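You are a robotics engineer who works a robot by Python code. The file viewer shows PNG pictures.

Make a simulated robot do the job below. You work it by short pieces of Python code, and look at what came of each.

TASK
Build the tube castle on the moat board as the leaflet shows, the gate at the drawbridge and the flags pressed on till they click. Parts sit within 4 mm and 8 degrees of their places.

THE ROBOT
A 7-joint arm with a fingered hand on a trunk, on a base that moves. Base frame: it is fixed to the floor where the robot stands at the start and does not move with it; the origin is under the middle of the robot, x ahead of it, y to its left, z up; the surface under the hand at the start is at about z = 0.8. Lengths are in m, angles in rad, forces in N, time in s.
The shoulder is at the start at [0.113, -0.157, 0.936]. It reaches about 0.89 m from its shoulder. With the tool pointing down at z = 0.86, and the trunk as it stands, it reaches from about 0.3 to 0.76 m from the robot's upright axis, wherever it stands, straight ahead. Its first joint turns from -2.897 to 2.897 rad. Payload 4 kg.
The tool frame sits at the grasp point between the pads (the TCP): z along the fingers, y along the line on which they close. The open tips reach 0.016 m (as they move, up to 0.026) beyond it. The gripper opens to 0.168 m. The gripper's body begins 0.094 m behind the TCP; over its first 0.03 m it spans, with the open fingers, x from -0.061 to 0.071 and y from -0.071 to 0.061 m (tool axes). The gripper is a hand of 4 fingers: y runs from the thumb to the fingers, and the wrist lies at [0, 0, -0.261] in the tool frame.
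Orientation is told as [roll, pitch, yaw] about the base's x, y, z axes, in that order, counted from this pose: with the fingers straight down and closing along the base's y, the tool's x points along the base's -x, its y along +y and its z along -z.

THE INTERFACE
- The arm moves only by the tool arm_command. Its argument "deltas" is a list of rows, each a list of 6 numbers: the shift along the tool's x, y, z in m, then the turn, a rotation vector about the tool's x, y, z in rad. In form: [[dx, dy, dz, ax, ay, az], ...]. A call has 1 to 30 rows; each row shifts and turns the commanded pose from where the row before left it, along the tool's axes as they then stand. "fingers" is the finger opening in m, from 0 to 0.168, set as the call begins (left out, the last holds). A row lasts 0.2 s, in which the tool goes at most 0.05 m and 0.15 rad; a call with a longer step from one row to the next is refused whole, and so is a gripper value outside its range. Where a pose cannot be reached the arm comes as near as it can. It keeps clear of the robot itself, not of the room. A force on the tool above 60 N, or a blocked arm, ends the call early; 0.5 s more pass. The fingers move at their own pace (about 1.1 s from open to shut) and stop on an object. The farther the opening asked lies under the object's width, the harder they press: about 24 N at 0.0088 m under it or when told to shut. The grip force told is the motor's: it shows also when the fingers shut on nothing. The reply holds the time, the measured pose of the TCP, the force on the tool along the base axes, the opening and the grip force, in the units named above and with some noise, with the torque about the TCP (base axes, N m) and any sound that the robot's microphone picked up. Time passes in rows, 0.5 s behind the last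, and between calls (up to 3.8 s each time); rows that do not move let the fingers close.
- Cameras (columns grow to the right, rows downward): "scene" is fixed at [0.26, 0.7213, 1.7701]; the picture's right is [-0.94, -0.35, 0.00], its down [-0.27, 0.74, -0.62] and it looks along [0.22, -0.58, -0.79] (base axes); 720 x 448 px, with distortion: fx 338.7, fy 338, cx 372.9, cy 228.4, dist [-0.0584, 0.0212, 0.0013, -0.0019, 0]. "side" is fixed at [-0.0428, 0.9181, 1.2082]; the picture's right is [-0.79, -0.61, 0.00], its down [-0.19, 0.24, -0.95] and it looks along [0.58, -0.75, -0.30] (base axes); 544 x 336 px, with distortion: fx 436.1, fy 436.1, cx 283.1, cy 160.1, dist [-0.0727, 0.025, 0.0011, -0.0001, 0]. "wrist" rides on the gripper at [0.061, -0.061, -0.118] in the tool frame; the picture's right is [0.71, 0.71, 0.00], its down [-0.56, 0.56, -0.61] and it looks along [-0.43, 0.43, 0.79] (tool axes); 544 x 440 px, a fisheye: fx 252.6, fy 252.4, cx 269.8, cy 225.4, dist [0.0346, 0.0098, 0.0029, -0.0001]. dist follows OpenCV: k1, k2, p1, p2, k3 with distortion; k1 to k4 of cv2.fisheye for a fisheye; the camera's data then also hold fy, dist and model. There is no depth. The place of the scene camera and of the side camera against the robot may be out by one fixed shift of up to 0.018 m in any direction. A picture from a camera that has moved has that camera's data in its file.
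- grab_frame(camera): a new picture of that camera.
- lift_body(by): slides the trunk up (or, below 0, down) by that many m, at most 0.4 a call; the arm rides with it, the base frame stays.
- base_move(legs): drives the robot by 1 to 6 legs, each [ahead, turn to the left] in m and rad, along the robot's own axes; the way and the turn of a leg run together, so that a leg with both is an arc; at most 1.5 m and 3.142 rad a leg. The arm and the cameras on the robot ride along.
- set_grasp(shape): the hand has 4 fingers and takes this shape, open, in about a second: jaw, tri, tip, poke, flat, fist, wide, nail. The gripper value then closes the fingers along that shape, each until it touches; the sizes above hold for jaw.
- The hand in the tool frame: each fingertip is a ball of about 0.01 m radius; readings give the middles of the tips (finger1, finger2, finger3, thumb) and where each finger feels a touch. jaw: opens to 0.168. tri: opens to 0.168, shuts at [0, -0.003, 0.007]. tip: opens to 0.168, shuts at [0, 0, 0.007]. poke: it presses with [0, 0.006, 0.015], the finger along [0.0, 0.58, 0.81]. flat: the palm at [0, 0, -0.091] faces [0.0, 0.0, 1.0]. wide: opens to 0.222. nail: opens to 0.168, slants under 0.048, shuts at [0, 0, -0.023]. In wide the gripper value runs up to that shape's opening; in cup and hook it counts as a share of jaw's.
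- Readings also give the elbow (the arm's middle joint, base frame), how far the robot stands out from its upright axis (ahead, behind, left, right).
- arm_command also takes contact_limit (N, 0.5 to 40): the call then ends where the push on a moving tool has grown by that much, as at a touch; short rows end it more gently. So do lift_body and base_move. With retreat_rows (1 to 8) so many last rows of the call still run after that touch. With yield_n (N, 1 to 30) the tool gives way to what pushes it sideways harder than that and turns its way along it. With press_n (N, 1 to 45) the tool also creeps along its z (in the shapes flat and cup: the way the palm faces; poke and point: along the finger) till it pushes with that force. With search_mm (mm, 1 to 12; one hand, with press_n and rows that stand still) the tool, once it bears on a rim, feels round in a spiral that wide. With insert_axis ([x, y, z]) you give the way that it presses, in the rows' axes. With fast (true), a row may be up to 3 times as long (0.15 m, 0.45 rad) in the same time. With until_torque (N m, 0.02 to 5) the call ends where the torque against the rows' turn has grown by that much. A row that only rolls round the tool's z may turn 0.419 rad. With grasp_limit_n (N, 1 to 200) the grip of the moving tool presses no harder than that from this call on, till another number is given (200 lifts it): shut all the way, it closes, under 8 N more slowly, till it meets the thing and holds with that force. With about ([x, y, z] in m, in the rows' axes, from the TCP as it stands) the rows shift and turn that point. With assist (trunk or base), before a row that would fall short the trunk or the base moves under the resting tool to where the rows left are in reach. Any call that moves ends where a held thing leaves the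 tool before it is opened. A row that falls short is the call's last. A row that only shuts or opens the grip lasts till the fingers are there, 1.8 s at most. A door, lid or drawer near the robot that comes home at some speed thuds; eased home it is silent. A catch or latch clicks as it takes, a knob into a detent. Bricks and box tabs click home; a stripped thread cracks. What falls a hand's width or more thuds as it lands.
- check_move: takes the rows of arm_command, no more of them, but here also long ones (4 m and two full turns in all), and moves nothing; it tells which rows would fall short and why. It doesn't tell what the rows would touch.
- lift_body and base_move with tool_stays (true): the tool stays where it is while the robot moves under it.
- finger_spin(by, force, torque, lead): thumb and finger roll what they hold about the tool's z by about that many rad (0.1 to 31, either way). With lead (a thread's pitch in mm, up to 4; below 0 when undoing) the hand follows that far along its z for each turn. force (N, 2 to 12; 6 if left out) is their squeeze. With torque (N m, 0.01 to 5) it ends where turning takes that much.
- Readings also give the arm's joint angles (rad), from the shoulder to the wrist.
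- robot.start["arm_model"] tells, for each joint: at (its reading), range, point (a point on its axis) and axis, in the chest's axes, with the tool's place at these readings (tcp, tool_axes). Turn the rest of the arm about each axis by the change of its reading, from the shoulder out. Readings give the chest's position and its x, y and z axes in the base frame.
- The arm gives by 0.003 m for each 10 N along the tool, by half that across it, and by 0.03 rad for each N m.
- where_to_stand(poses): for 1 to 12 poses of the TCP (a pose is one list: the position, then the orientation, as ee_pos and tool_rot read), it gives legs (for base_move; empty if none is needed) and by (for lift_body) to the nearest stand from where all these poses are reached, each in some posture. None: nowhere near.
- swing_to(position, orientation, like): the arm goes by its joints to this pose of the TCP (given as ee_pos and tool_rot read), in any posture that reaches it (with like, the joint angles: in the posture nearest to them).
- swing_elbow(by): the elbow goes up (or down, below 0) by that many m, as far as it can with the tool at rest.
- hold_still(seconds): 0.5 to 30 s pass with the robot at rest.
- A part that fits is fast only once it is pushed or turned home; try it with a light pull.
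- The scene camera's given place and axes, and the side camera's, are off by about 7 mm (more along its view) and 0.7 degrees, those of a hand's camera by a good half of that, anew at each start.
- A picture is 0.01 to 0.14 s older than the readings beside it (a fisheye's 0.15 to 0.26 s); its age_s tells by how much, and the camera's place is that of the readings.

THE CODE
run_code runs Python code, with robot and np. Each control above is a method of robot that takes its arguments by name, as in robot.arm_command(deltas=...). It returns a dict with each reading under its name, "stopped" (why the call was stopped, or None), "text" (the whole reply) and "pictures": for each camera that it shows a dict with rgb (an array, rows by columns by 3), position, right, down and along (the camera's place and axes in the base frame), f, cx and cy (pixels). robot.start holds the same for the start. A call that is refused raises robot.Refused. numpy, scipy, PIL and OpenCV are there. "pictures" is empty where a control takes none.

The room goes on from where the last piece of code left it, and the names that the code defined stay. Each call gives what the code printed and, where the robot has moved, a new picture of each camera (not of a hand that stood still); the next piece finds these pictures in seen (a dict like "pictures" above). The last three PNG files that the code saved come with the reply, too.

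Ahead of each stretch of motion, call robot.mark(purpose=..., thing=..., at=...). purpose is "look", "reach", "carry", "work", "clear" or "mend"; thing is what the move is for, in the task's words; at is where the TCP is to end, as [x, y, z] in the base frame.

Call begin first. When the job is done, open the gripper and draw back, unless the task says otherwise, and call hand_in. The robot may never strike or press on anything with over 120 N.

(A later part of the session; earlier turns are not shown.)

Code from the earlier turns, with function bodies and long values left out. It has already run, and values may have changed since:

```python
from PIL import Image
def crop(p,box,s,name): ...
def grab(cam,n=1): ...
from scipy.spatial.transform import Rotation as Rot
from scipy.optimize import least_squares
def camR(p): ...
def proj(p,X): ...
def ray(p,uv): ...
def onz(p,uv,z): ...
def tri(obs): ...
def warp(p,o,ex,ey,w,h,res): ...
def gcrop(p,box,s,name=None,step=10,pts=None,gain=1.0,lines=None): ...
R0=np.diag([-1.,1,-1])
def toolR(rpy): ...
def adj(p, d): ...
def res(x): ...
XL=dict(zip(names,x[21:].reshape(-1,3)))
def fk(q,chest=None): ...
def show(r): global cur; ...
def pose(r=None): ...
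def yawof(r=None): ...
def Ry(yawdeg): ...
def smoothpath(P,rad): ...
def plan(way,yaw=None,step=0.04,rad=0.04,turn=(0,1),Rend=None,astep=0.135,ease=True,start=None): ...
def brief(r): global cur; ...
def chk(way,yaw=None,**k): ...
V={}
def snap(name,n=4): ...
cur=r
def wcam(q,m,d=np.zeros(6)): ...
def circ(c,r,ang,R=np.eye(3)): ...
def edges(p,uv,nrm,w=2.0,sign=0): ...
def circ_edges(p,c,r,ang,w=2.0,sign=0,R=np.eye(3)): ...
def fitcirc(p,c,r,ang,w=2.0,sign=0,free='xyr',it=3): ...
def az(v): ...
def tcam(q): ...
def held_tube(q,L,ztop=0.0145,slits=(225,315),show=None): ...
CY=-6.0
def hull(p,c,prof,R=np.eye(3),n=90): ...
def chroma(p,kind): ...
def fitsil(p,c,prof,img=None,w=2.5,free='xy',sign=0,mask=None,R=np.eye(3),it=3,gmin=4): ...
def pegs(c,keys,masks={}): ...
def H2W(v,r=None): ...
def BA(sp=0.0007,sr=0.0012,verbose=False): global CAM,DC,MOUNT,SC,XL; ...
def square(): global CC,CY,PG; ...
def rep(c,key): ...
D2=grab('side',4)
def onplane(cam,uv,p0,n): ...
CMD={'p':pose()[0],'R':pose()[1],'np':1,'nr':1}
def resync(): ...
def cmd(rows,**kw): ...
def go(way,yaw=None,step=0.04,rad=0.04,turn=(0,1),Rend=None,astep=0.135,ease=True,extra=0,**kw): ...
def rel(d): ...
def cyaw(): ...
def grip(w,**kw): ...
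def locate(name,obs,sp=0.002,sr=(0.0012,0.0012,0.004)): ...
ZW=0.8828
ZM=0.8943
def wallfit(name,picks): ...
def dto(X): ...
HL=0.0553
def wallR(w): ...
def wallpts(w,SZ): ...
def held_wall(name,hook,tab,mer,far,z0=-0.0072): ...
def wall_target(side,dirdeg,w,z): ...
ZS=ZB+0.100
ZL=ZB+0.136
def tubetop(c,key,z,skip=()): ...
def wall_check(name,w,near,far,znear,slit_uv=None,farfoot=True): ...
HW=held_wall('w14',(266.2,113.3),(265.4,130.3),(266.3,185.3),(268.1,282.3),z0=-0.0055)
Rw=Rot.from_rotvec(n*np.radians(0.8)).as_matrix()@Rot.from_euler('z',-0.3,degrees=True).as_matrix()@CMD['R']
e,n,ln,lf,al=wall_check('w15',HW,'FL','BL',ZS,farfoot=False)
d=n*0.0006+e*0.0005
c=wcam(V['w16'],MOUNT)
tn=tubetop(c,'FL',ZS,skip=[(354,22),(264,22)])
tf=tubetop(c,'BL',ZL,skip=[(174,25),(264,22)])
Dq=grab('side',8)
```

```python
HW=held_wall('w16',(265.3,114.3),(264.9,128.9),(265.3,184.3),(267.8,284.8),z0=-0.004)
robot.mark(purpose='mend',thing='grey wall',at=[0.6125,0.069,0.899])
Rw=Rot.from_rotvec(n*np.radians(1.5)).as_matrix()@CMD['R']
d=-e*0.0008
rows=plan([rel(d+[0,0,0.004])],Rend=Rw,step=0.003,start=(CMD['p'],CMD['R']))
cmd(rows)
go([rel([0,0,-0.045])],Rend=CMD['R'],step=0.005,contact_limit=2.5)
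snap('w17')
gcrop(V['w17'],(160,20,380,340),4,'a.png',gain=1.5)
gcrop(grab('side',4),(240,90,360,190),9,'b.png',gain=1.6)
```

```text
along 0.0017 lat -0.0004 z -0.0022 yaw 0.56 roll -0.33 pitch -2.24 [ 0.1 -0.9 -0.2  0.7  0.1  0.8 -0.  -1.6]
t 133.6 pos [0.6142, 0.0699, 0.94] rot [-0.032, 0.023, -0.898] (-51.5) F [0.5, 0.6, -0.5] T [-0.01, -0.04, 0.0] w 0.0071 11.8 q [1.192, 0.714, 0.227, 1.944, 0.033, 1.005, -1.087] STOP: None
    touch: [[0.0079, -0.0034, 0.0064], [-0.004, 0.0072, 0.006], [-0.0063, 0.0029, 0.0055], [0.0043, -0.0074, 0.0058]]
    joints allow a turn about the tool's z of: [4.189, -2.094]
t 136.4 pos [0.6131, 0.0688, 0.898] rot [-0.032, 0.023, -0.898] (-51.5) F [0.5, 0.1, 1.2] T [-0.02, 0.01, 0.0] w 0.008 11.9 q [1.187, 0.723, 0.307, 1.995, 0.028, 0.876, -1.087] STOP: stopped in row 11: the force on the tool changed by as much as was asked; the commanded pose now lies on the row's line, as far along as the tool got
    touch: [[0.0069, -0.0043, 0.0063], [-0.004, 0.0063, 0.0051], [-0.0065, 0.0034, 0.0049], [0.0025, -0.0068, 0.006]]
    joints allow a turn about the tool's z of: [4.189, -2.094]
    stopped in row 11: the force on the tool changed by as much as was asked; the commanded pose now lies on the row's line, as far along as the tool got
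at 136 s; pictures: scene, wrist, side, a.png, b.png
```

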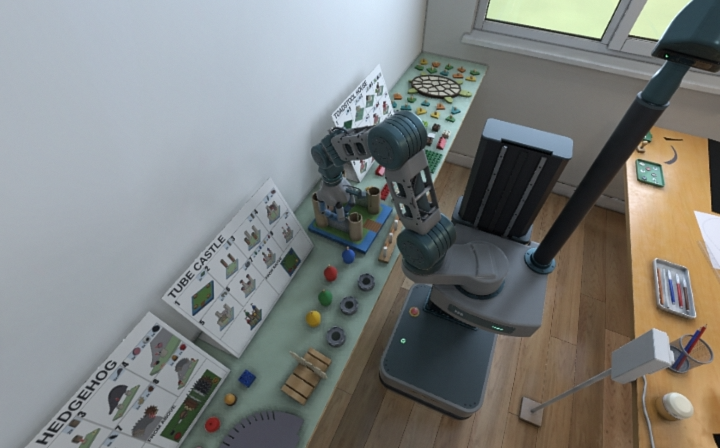

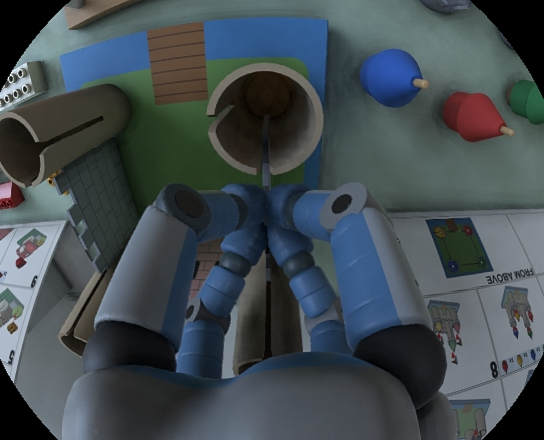

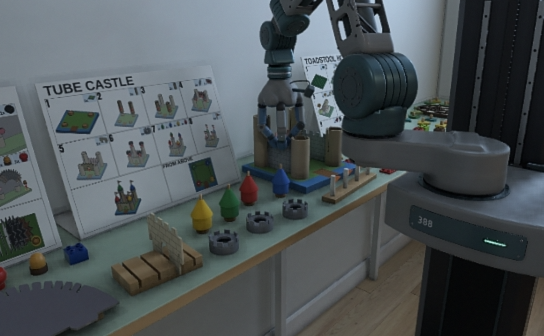

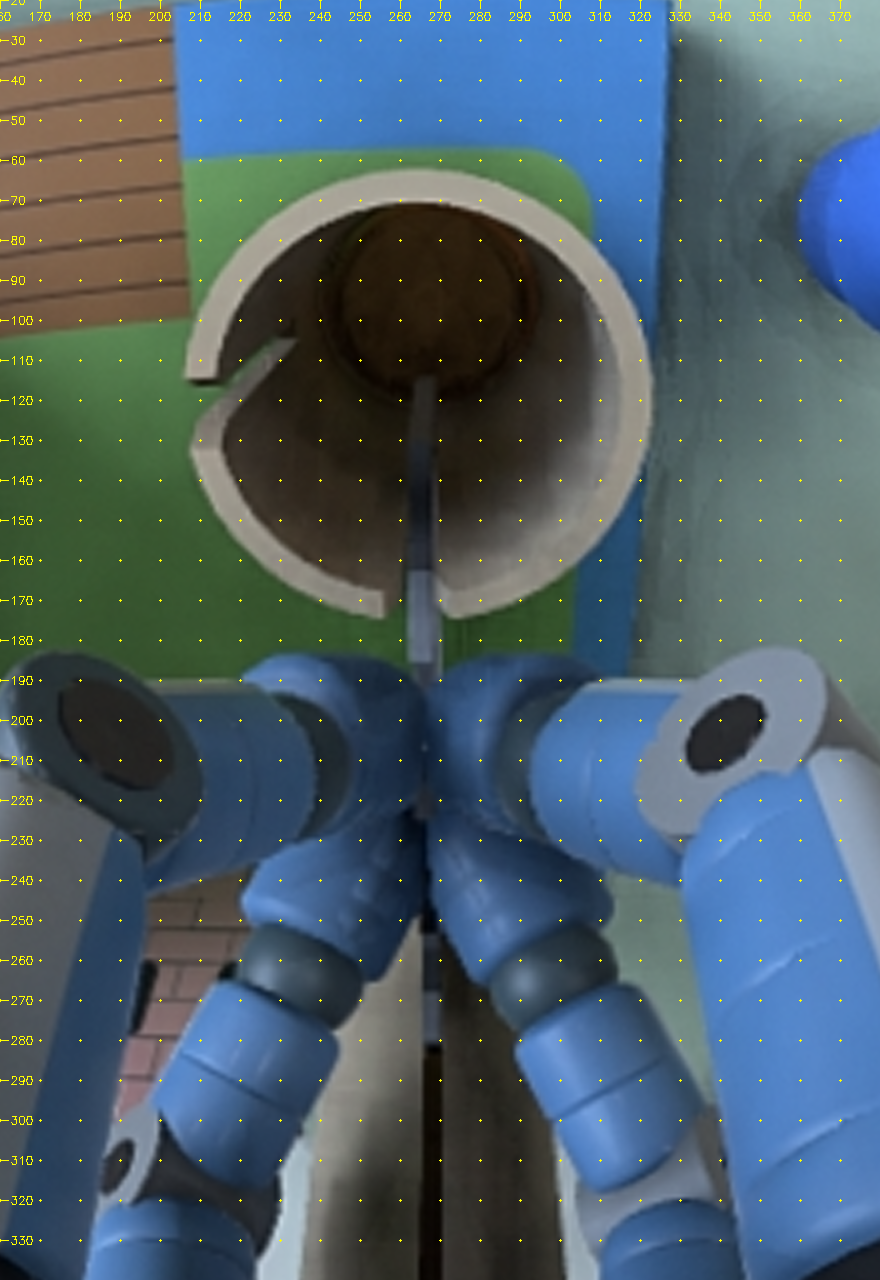

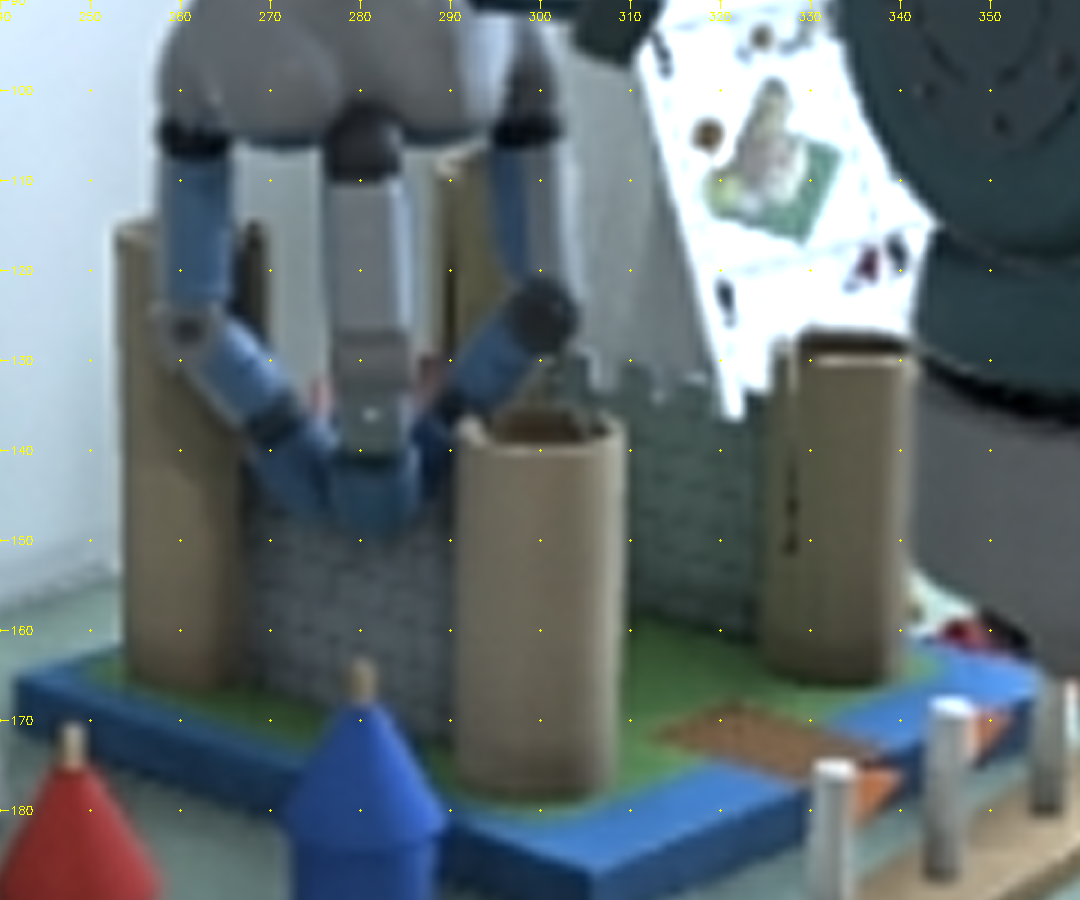

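```python
robot.mark(purpose='clear',thing='grey wall',at=[0.613,0.069,0.98])
grip(0.02)
robot.mark(purpose='reach',thing='gate',at=[0.497,0.531,0.89])
go([rel([0,0,0.095]),[0.55,0.25,0.99],[0.4965,0.51,0.96],[0.4965,0.530,0.92]],-54.9,turn=(0.22,0.9),rad=[0.02,0.1,0.04],extra=1)
snap('w18')
gcrop(V['w18'],(190,70,350,290),6,'a.png',gain=1.6)
```

```text
t 137.7 pos [0.6131, 0.0689, 0.8976] rot [-0.032, 0.023, -0.898] (-51.5) F [0.3, 0.5, 0.8] T [0.01, -0.02, 0.0] w 0.0203 0.1 q [1.187, 0.724, 0.307, 1.995, 0.028, 0.874, -1.087] STOP: None
    mean force: [0.1, -0.15, 0.83]
    joints allow a turn about the tool's z of: [4.189, -2.094]
t 141.2 pos [0.4979, 0.5329, 0.9212] rot [0.0, -0.002, -0.957] (-54.8) F [0.8, -0.6, 0.3] T [-0.02, 0.02, 0.01] w 0.0203 0.1 q [0.365, 0.478, 0.309, 1.897, -0.002, 0.935, 0.061] STOP: None
    joints allow a turn about the tool's z of: [2.967, -3.316]
at 141 s; pictures: scene, wrist, side, a.png
```

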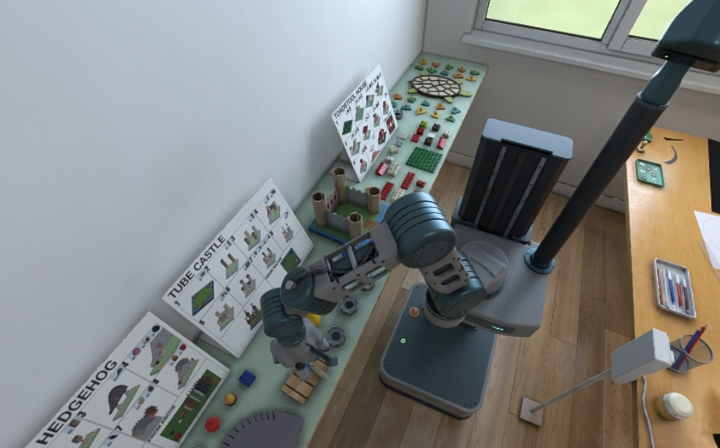

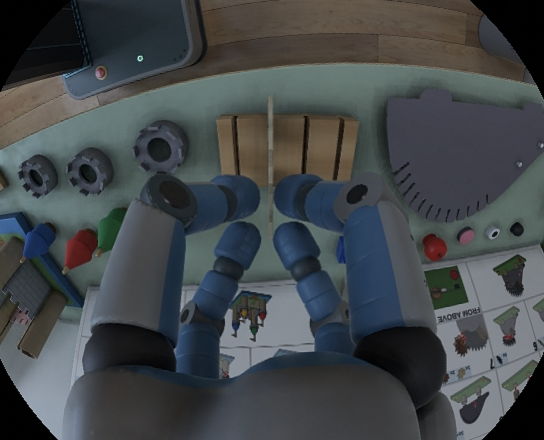

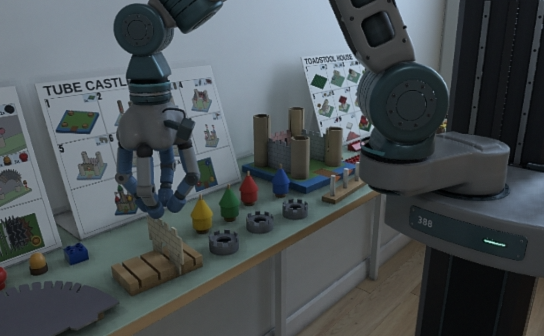

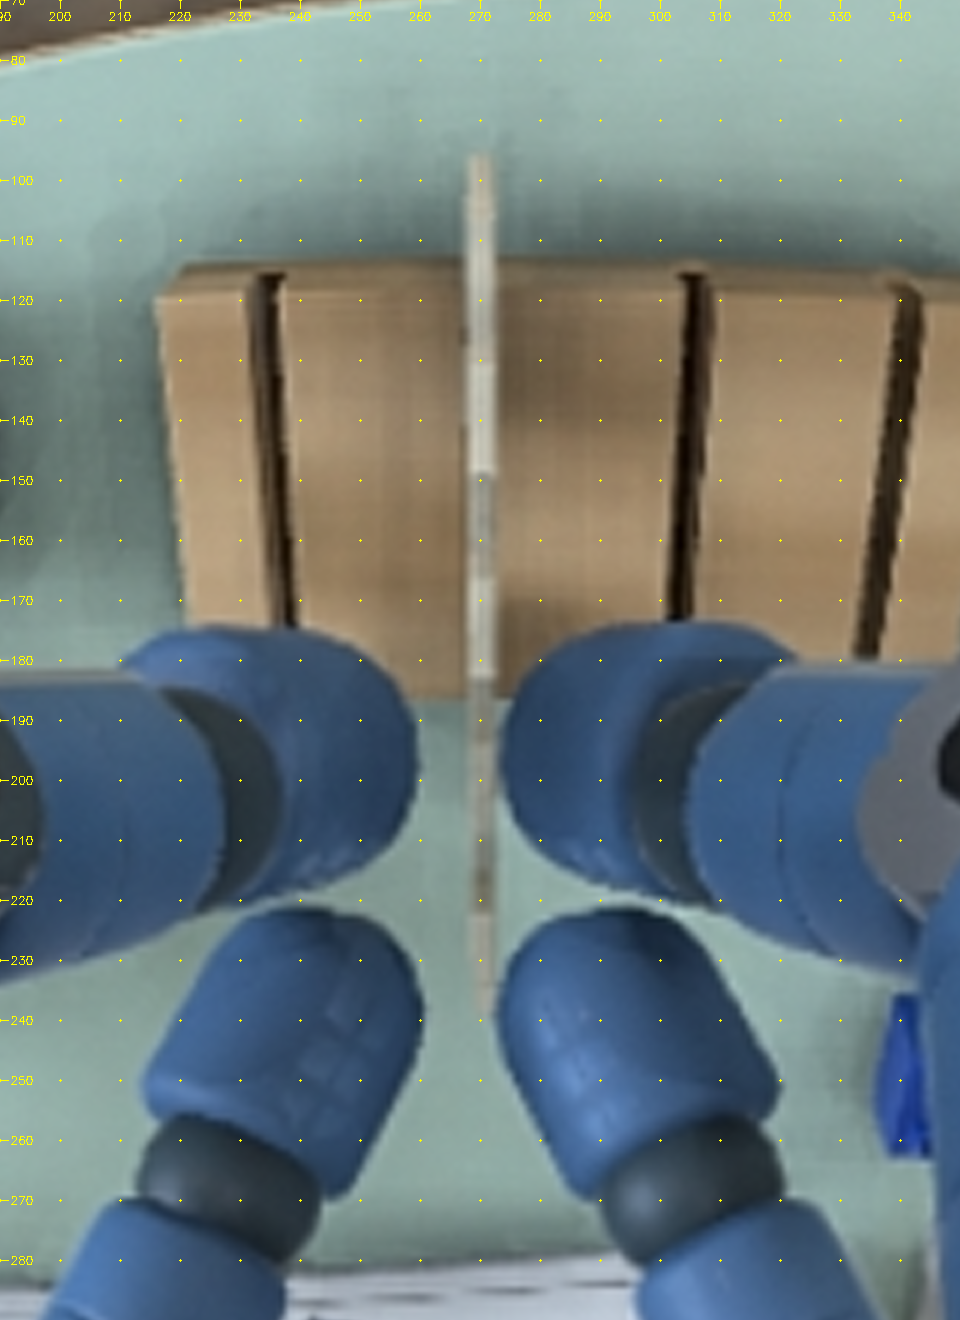

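```python
wc,wd=wallfit('w18',[((270,95.3),-HL,ZW-0.045),((270.2,130.5),-0.042,ZM),((270.2,148.7),-0.030,ZM),((270.3,183),-0.005,ZM),((270.3,222),0.030,ZM)])
Dq=grab('side',4)
a=gcrop(D2,(100,195,215,305),6,gain=1.9,step=10);b=gcrop(Dq,(100,195,215,305),6,gain=1.9,step=10); Image.fromarray(np.hstack([a,b])).save('a.png')
for v,u in(('w7',(264,189.8)),('w12',(256,190)),('w18',(263,186.3))): print(v,onz(wcam(V[v],MOUNT),u,0.8255))
c=wcam(V['w18'],MOUNT); print(proj(c,[XL['r3'],XL['r2'],XL['r1']]))
gcrop(V['w18'],(10,110,200,210),7,'b.png',gain=1.4,pts=proj(c,[XL['r3'],XL['r2'],XL['r1']]))
```

```text
centre [0.4913 0.536 ] dir 350.311133130703 scale 0.9340945281093954 res [[0.1, -0.0], [0.2, -0.0], [-0.1, 0.0], [-0.5, 0.1], [0.3, -0.1]]
w7 [0.5369 0.5537 0.8255]
w12 [0.5246 0.4844 0.8255]
w18 [0.5261 0.5232 0.8255]
[[149.3731 153.4727]
 [ 78.6428 177.6691]
 [ 27.4771 181.9946]]
at 141 s; pictures: a.png, b.png
```

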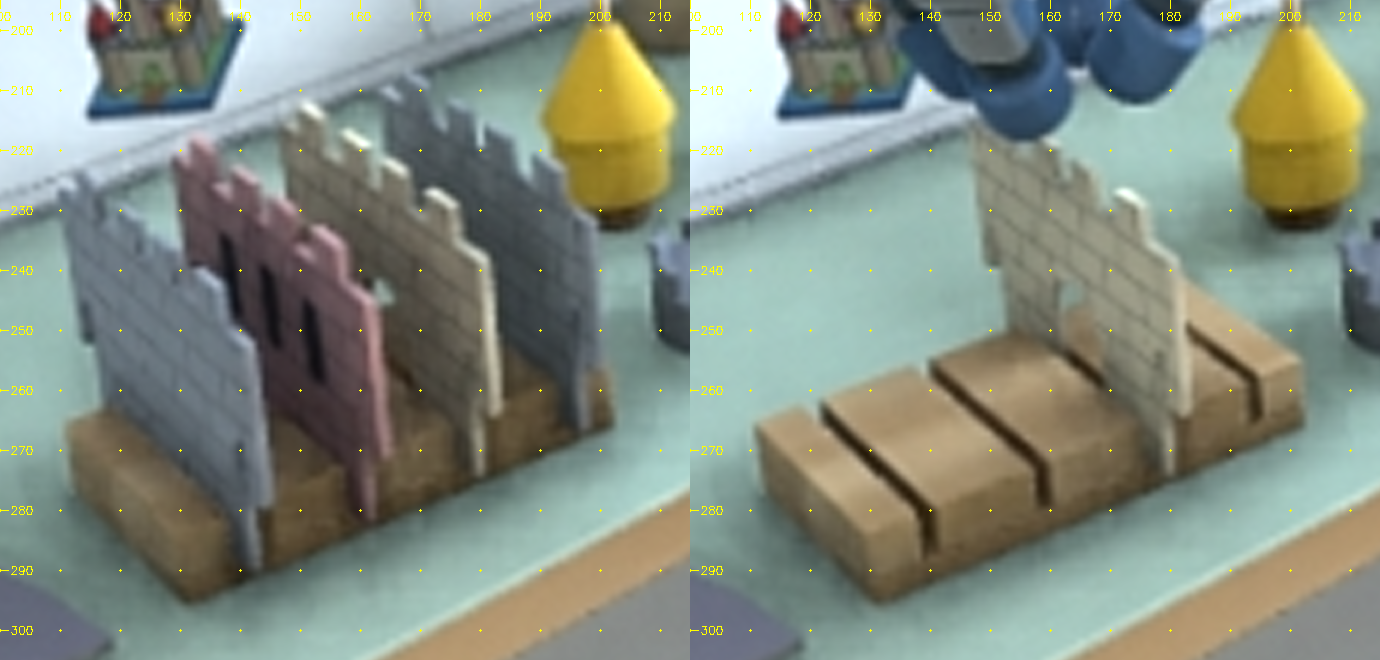

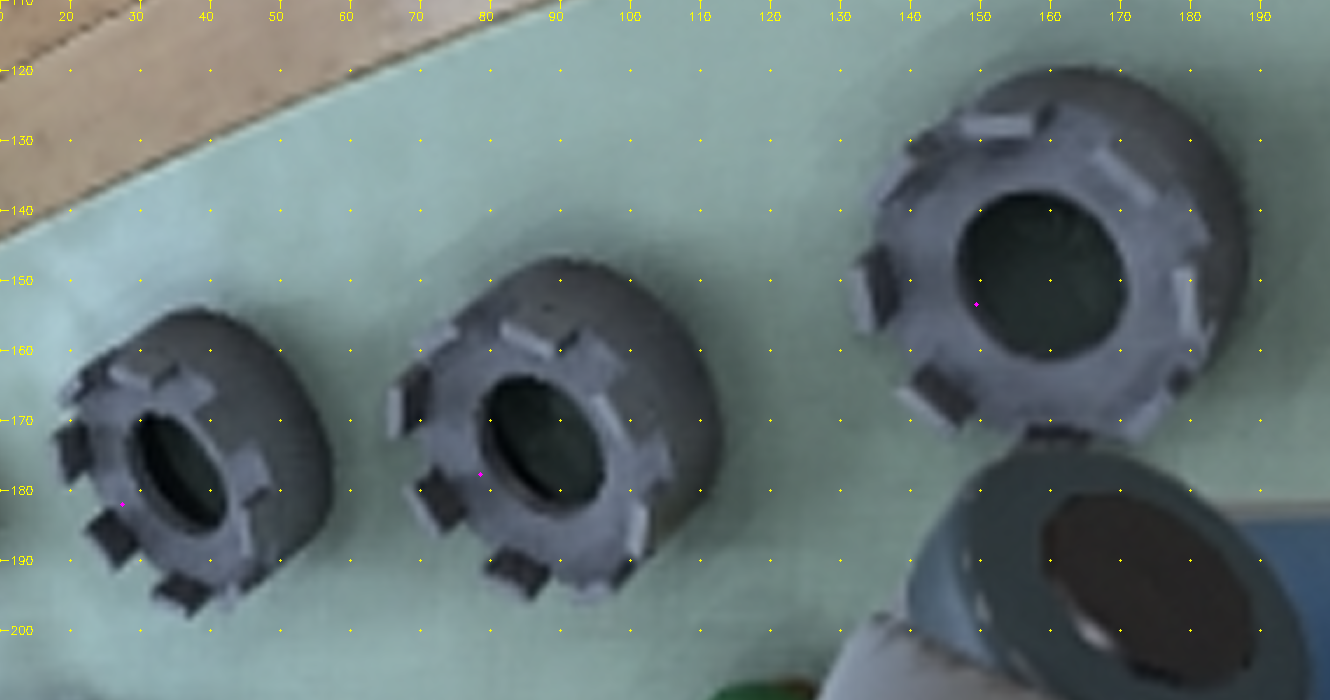

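```python
def settle(t=0.5): return brief(robot.hold_still(seconds=t))
settle(); snap('w19')
gcrop(V['w19'],(190,70,350,290),6,'a.png',gain=1.4)
c=wcam(V['w19'],MOUNT); print(proj(c,[XL['r3'],XL['r2'],XL['r1']]))
```

```text
t 141.7 pos [0.4982, 0.5325, 0.9213] rot [0.003, 0.003, -0.957] (-54.8) F [-0.5, -0.6, -0.1] T [-0.01, 0.02, 0.01] w 0.0203 0.1 q [0.367, 0.48, 0.307, 1.899, -0.003, 0.932, 0.061] STOP: None
    mean force: [0.16, 0.11, -0.12]
[[148.9099 153.4903]
 [ 77.8905 177.987 ]
 [ 26.4834 182.5055]]
at 142 s; pictures: scene, wrist, side, a.png
```

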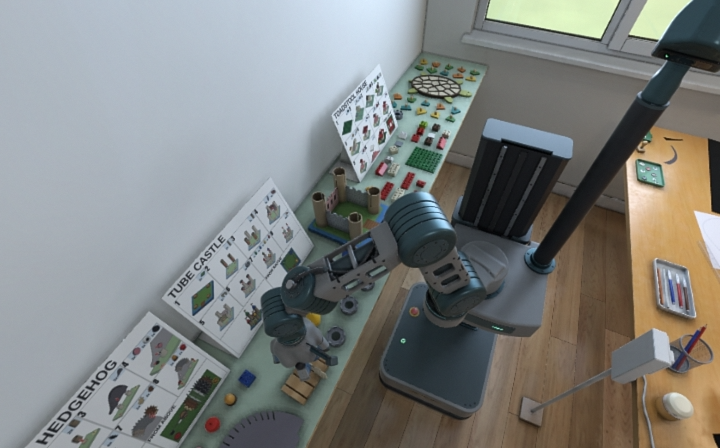

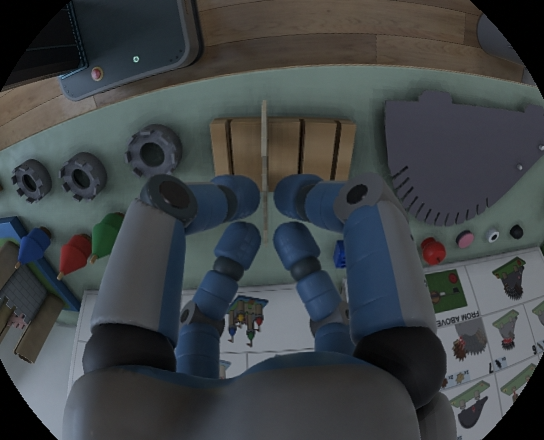

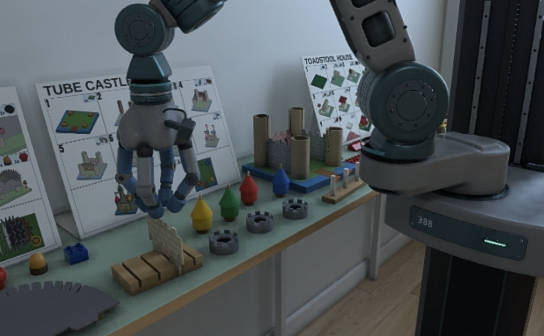

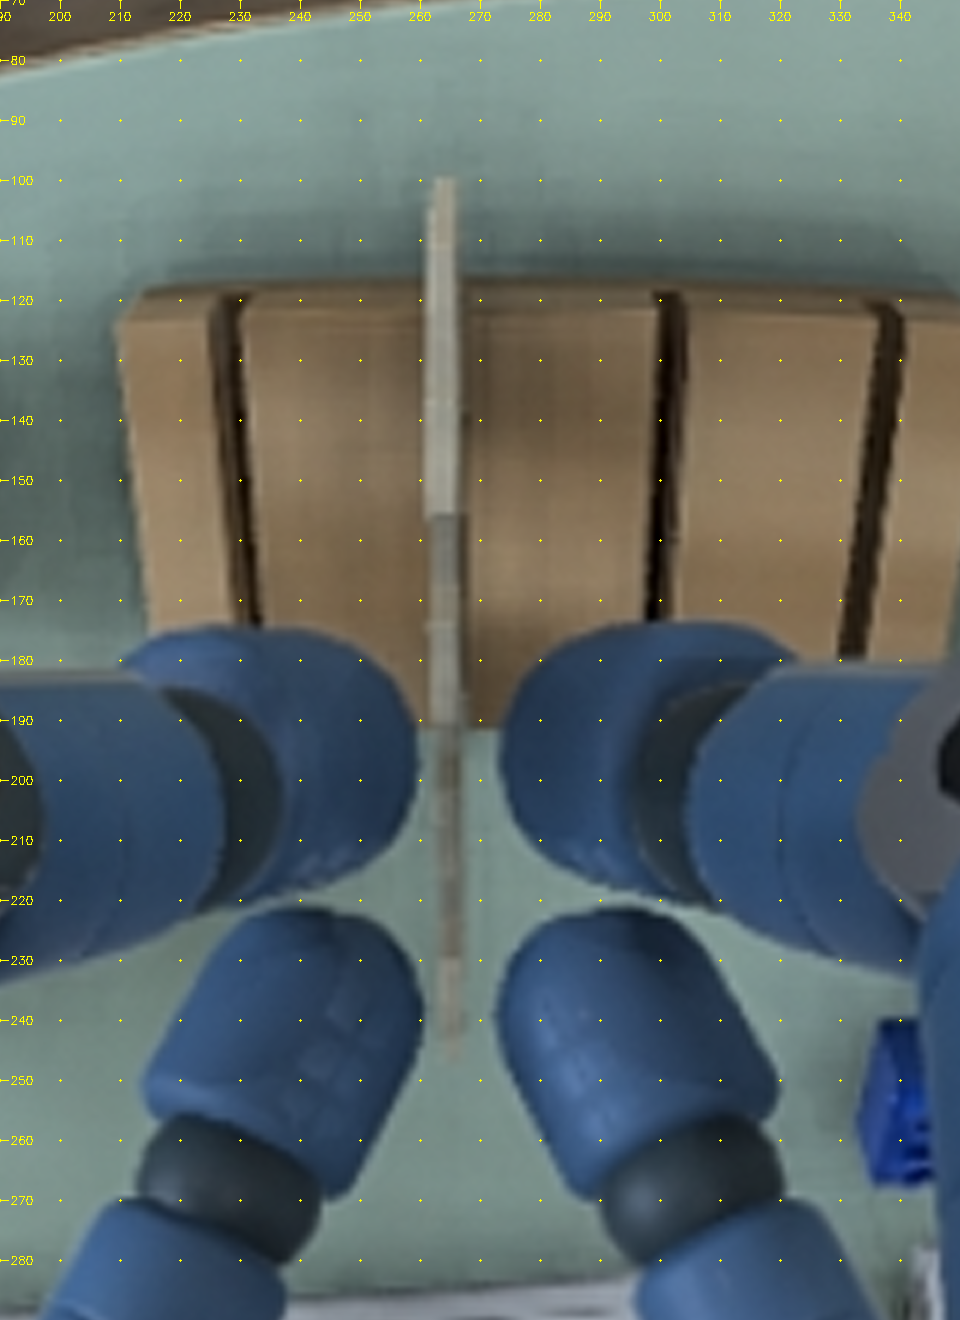

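```python
wc,wd=wallfit('w19',[((264,99.5),-HL,ZW-0.045),((263.8,155.6),-0.030,ZM),((264.3,190.3),-0.005,ZM),((264.8,229.6),0.030,ZM),((265,246.5),HL,ZW)])
d=dto([wc[0],wc[1]+0.0002,0.8900]); print(d)
go([rel([d[0]*0.5,d[1]*0.5,-0.006]),rel(d*[0.5,0.5,1])],cyaw()+(wd-45.3-np.degrees(yawof())),step=0.006,rad=0.003,turn=(0,0.3),contact_limit=3)
assert not cur['stopped']
grip(0.0,grasp_limit_n=12)
snap('w20')
gcrop(V['w20'],(190,80,350,300),5,'a.png',gain=1.3)
```

```text
centre [0.4972 0.5307] dir 350.2420002095621 scale 0.9945053321868169 res [[-0.1, 0.2], [-0.2, -0.1], [-0.1, -0.2], [1.3, -0.3], [-1.0, 0.4]]
[-0.001  -0.0016 -0.0313]
t 143.6 pos [0.4972, 0.5299, 0.891] rot [0.002, 0.003, -0.965] (-55.3) F [0.1, 0.5, -0.2] T [-0.02, -0.02, 0.01] w 0.0203 0.1 q [0.365, 0.489, 0.367, 1.943, -0.003, 0.831, 0.063] STOP: None
    joints allow a turn about the tool's z of: [2.967, -3.316]
t 144.8 pos [0.4972, 0.53, 0.8909] rot [0.003, 0.003, -0.965] (-55.3) F [-0.3, 0.6, 0.5] T [0.03, 0.03, 0.03] w 0.0083 11.6 q [0.363, 0.489, 0.367, 1.943, -0.003, 0.831, 0.063] STOP: None
    mean force: [-0.05, 0.01, 0.11]
    touch: [[0.0077, -0.0036, 0.0053], [-0.0035, 0.0071, 0.0063], [-0.0068, 0.0032, 0.0068], [0.0029, -0.0074, 0.0061]]
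    joints allow a turn about the tool's z of: [2.967, -3.316]
at 145 s; pictures: scene, wrist, side, a.png
```

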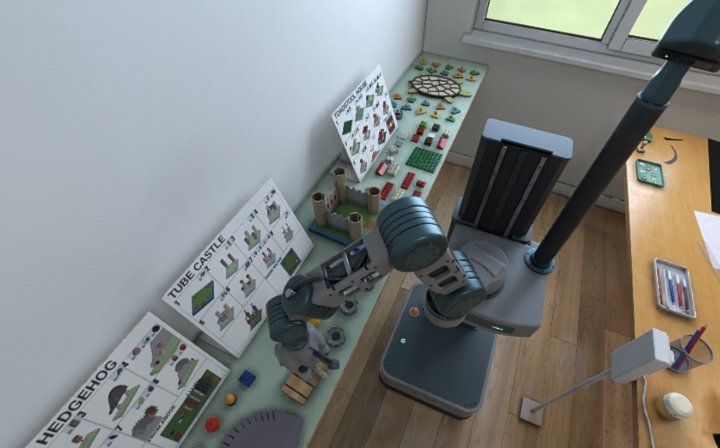

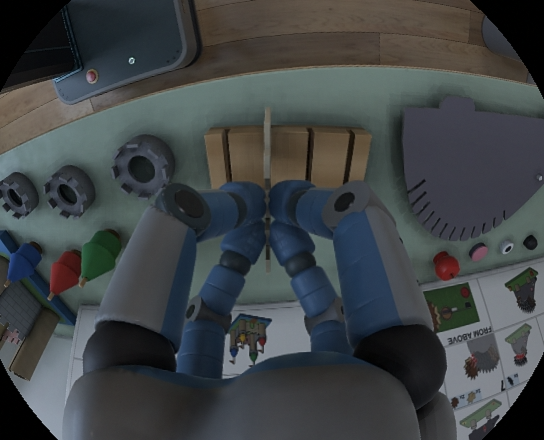

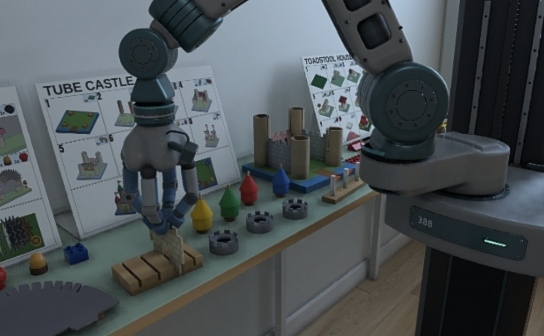

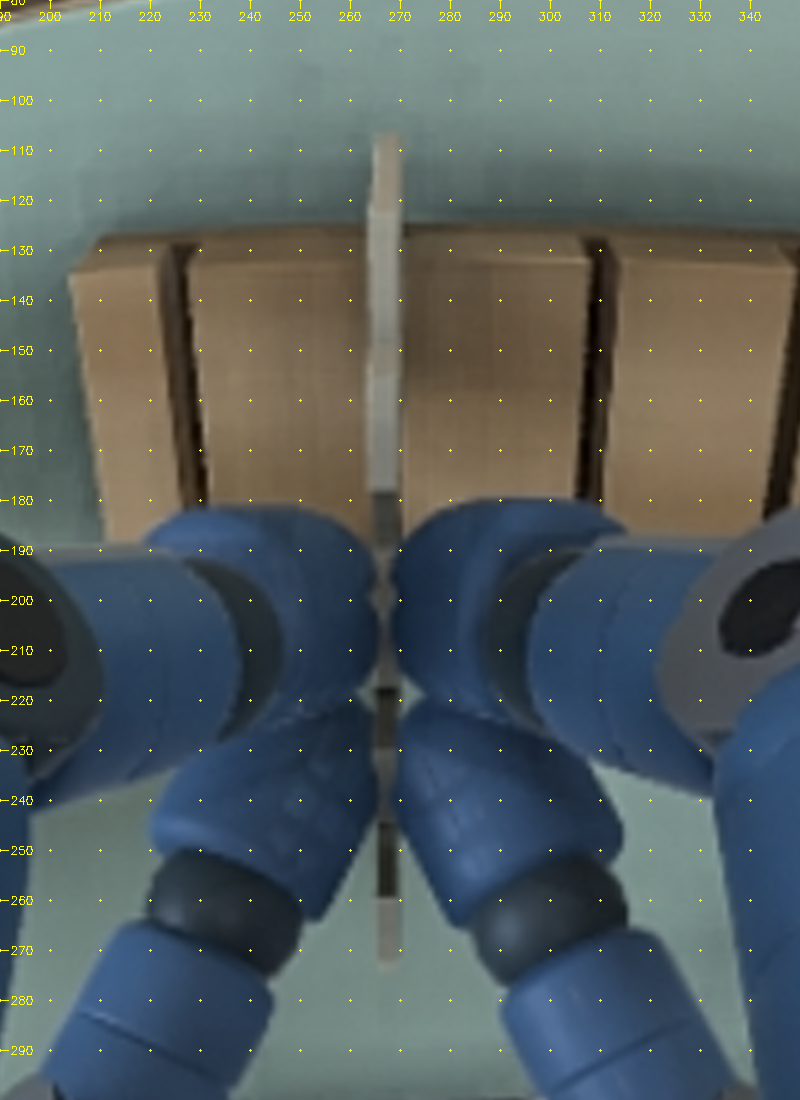

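```python
HW=held_wall('w20',(267.5,106.5),(267,122.3),(266.7,178.3),(267.6,274))
T,yaw=wall_target('F',CY-90,HW,1.012); print(T,yaw)
robot.mark(purpose='carry',thing='gate',at=[float(T[0]),float(T[1]),0.902])
go([rel([0,0,0.03])],cyaw(),step=0.015)
go([rel([0,0,0.075]),[0.51,0.40,1.025],[T[0],T[1],1.027],T],yaw,turn=(0.15,0.9),rad=[0.03,0.06,0.015],extra=2)
snap('w21')
gcrop(V['w21'],(200,40,340,300),5,'a.png',gain=1.4)
gcrop(V['w21'],(110,0,470,220),4,'b.png',gain=1.4)
```

```text
along -0.0010 lat 0.0001 z -0.0069 yaw -0.07 roll 0.13 pitch -0.11 [ 0.  -0.3 -0.1  0.7  0.1 -0.5 -0.   0. ]
[0.5418 0.0075 1.012 ] -141.06635627373453
t 145.9 pos [0.4969, 0.5305, 0.9202] rot [0.003, 0.003, -0.965] (-55.3) F [0.0, -0.1, 0.0] T [-0.02, 0.0, 0.02] w 0.0083 12.2 q [0.367, 0.485, 0.304, 1.913, -0.003, 0.922, 0.065] STOP: None
    touch: [[0.0073, -0.0039, 0.0048], [-0.0036, 0.0073, 0.0057], [-0.0062, 0.0024, 0.0071], [0.003, -0.0064, 0.0054]]
    joints allow a turn about the tool's z of: [2.967, -3.316]
t 150.2 pos [0.5401, 0.0058, 1.0135] rot [-0.001, 0.0, -2.462] (-141.1) F [0.0, -0.2, 0.0] T [0.02, -0.03, 0.01] w 0.0081 11.8 q [1.138, 1.093, 0.017, 1.932, -0.005, 1.194, 0.185] STOP: None
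    mean force: [0.07, -0.23, -0.25]
    touch: [[0.0068, -0.0041, 0.006], [-0.0045, 0.0065, 0.0059], [-0.0062, 0.0027, 0.0065], [0.0035, -0.0063, 0.0054]]
    joints allow a turn about the tool's z of: [2.793, -3.316]
at 150 s; pictures: scene, wrist, side, a.png, b.png
```

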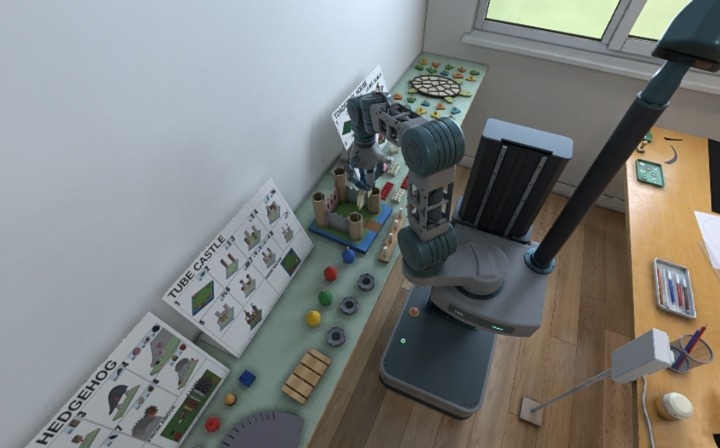

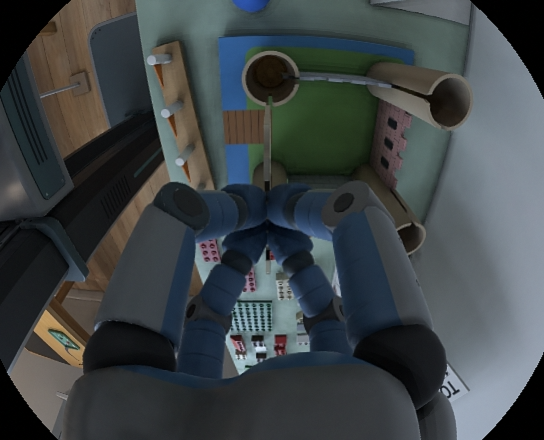

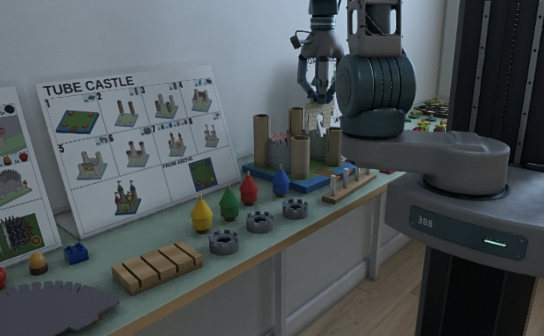

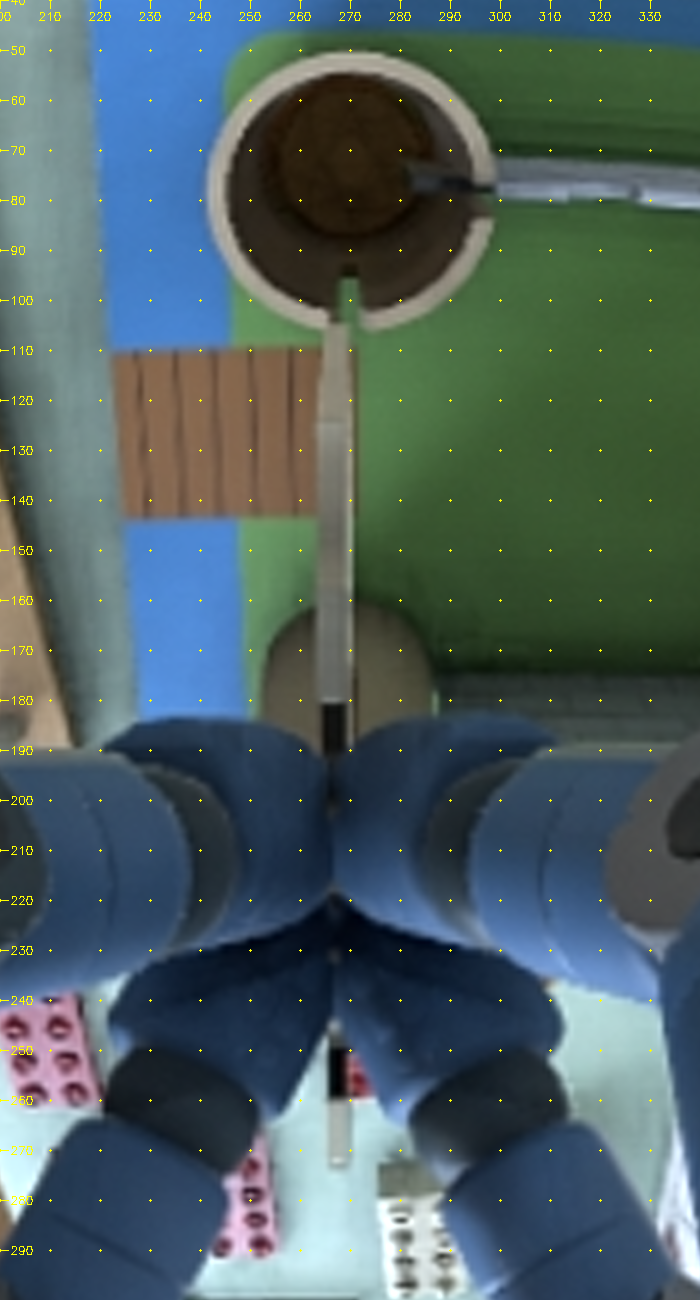

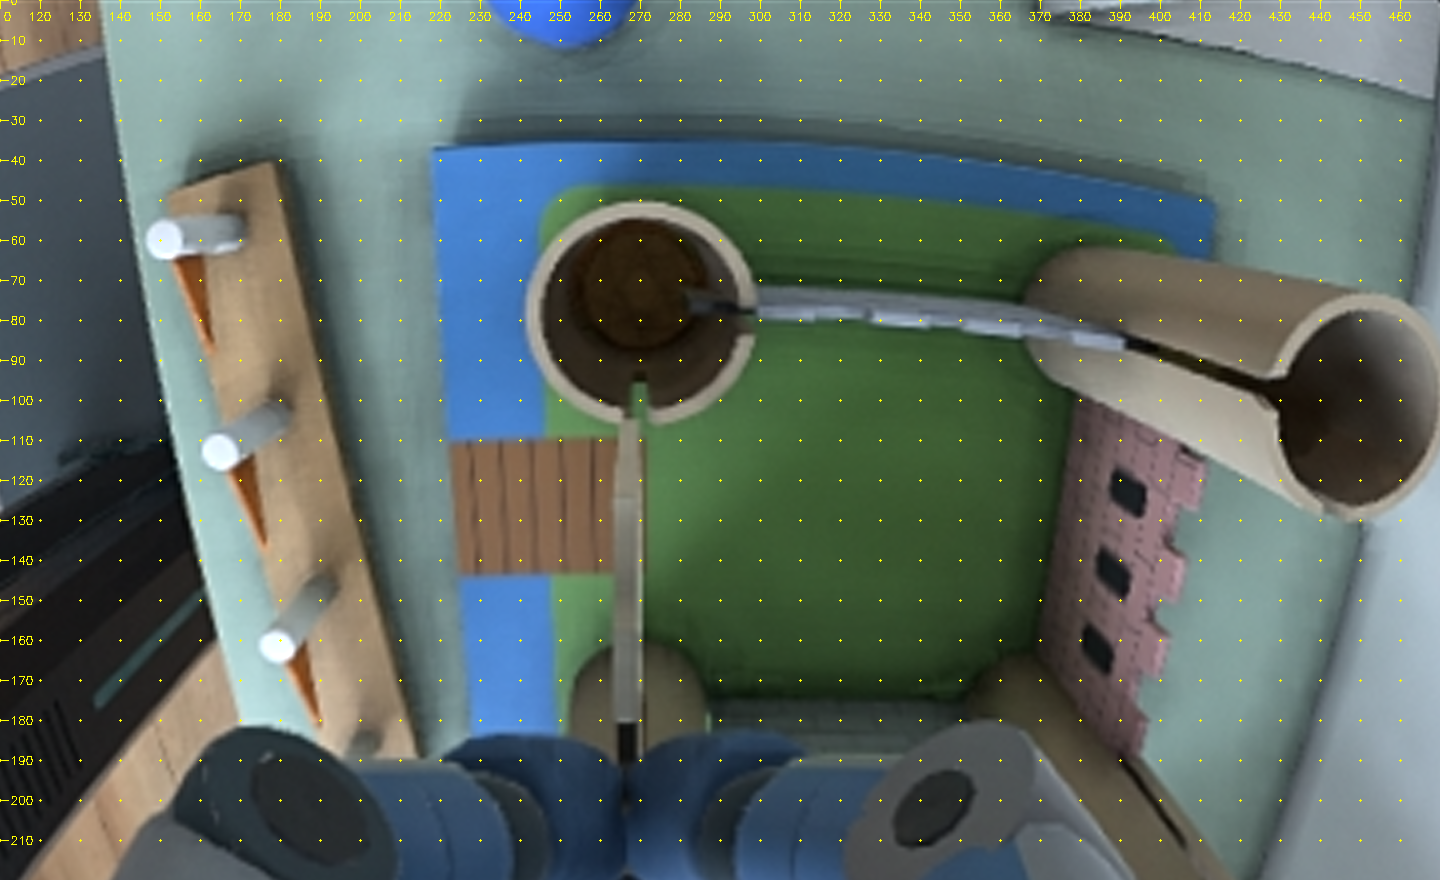

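```python
gcrop(V['w21'],(250,90,290,190),10,'a.png',gain=1.6,step=5)
Dq=grab('side',8); gcrop(Dq,(285,85,350,175),12,'b.png',gain=1.3,step=5)
HW=held_wall('w21',(267.2,104.6),(266.5,124.4),(266.4,180.3),(267.6,273.2))
e,n,ln,lf,al=wall_check('w21',HW,'FL','FR',ZS,slit_uv=(269.2,104))
print(CMD['p'],pose()[0])
```

```text
along -0.0007 lat -0.0000 z -0.0066 yaw 0.05 roll 0.15 pitch 1.13 [ 0.   1.  -0.1 -0.2  0.1 -0.7 -0.   0.2]
FL outer (array([0.5498, 0.0765, 0.9238]), np.float64(0.022548892755555335), 0.0755195033766403) inner (array([0.5497, 0.0765, 0.9238]), np.float64(0.019400322662093024), 0.07729333552807666)
far foot (array([ 0.5344, -0.0573,  0.8238]), 0.022, 0.13763457805584384) [ 0.5349 -0.0586  0.8348]
near tube off nominal -0.0012 0.0003 slit off its centre -0.0008
need lateral near 0.0013 far 0.0009 along -0.0023 (-0.0023)  hook z [0.963  0.9609]
[0.5415 0.0071 1.0123] [0.5401 0.0058 1.0135]
at 150 s; pictures: a.png, b.png
```

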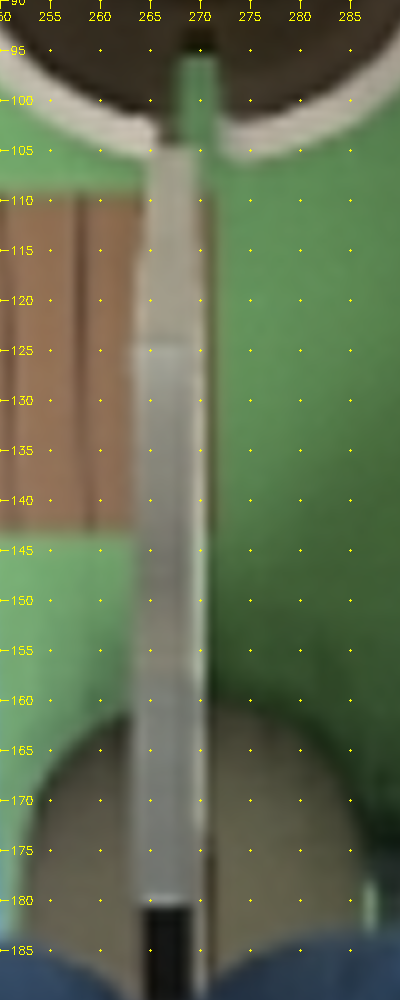

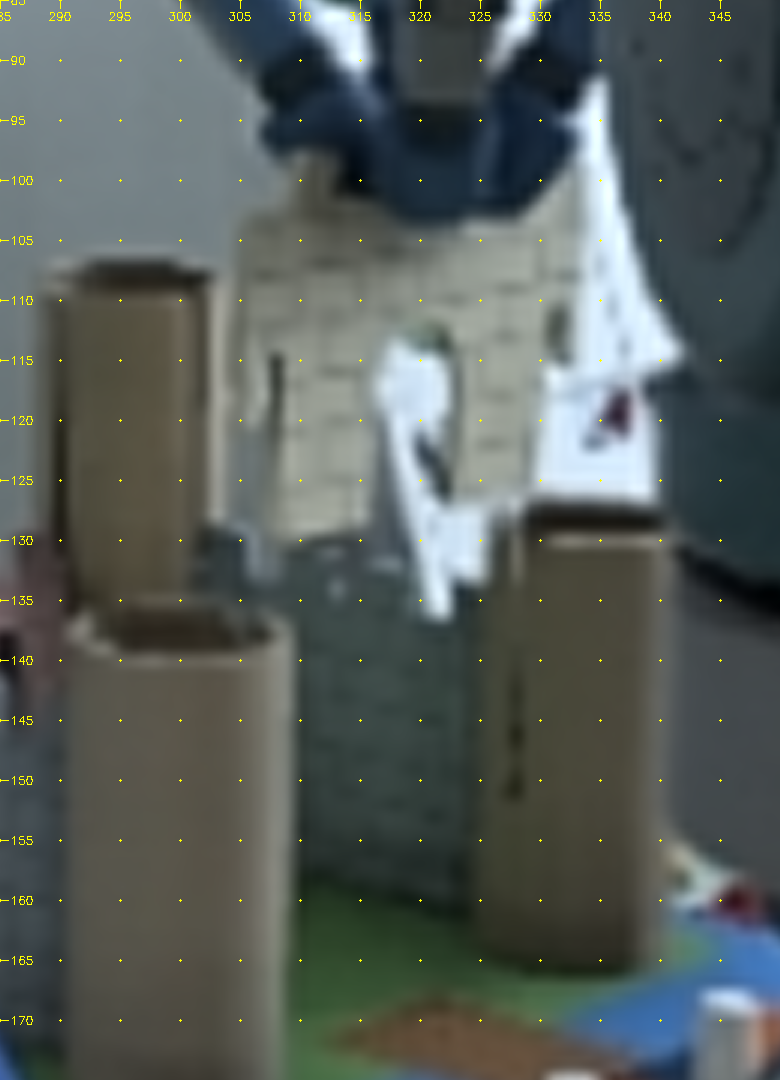

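```python
c=tcam(V['w21']); W20=held_wall('w20',(267.5,106.5),(267,122.3),(266.7,178.3),(267.6,274))
SZ=[(-HL,-0.045),(-HL,0),(-0.030,0.0115),(0.030,0.0115),(HL,0)]; dv=np.array([104.6-106.5,124.4-122.3,180.3-178.3,259.6-259.5,273.2-274])
e45=np.array([1,1,0])/2**.5
def mk(x): w=W20.copy(); w[:3]+=x[0]*e45+[0,0,x[1]]; w[5]+=x[2]; return w
s=least_squares(lambda x:(proj(c,wallpts(mk(x),SZ))-proj(c,wallpts(W20,SZ)))[:,1]-dv,np.zeros(3),x_scale=0.001); print(s.x,np.degrees(s.x[2]),s.fun)
# true pose: level in the rack
p20,R20=V['w20']['tcp'],V['w20']['Rt']; tilt0=np.arcsin((R20@R0@e45)[2]); print('hand pitch in rack',np.degrees(tilt0))
HW2=mk(s.x); HW2[3:5]=HW[3:5]; HW2[5]=tilt0+s.x[2]
RH=pose()[1]@R0; pw=np.arcsin((RH@wallR(HW2))[2,0]); print('far end up by',np.degrees(pw))
ctr=pose()[0]+RH@wallpts(HW2,[(0,0)])[0]; t=tubetop(wcam(V['w21'],MOUNT),'FL',ZS,skip=[(264,22),(354,22)])
al=((t+e*0.0672)-ctr)@e; print('top centre needs',al)
```

```text
along -0.0010 lat 0.0001 z -0.0069 yaw -0.07 roll 0.13 pitch -0.11 [ 0.  -0.3 -0.1  0.7  0.1 -0.5 -0.   0. ]
[-0.      0.0009  0.0352] 2.019476022303823 [ 0.3835 -0.6274  0.4696  0.0871 -0.3122]
hand pitch in rack -5.469409314417443e-07
far end up by -2.060021614617414
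FL outer (array([0.5498, 0.0765, 0.9238]), np.float64(0.02254908518871219), 0.07550098436738192) inner (array([0.5497, 0.0765, 0.9238]), np.float64(0.01940064395323312), 0.07770872026497191)
top centre needs -0.0031418055242995405
at 150 s; pictures: none, as the robot has not moved
```

```python
robot.mark(purpose='work',thing='gate',at=[0.542,0.009,0.902])
HW2[5]=np.radians(1.85)
Rw=Rot.from_rotvec(-n*np.radians(1.8)).as_matrix()@CMD['R']
d=-e*0.0022+n*0.0006
go([rel(d+[0,0,-0.005]),rel(d+[0,0,-0.031])],Rend=Rw,turn=(0,0.25),step=0.006,rad=0.003,contact_limit=2.5,extra=1)
snap('w22')
e,n,ln,lf,al=wall_check('w22',HW2,'FL','FR',ZS,farfoot=False)
gcrop(V['w22'],(200,40,340,300),5,'a.png',gain=1.4)
```

```text
t 152.4 pos [0.5415, 0.009, 0.9823] rot [0.021, -0.026, -2.465] (-141.2) F [0.6, -0.6, -0.7] T [0.0, 0.0, 0.03] w 0.008 12.3 q [1.1, 1.087, 0.058, 2.002, 0.059, 1.066, 0.169] STOP: None
    touch: [[0.0068, -0.0025, 0.0061], [-0.0039, 0.0065, 0.0059], [-0.0064, 0.0032, 0.0065], [0.003, -0.0069, 0.0058]]
    joints allow a turn about the tool's z of: [2.793, -3.316]
FL outer (array([0.5491, 0.0764, 0.9238]), np.float64(0.02270658115943873), 0.06447039955697655) inner (array([0.549 , 0.0764, 0.9238]), np.float64(0.0195620451647334), 0.06117297324610867)
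near tube off nominal -0.0011 -0.0004 slit off its centre 0.0000
need lateral near 0.0003 far 0.0003 along 0.0003 (0.0002)  hook z [0.9312 0.9313]
at 152 s; pictures: scene, wrist, side, a.png
```

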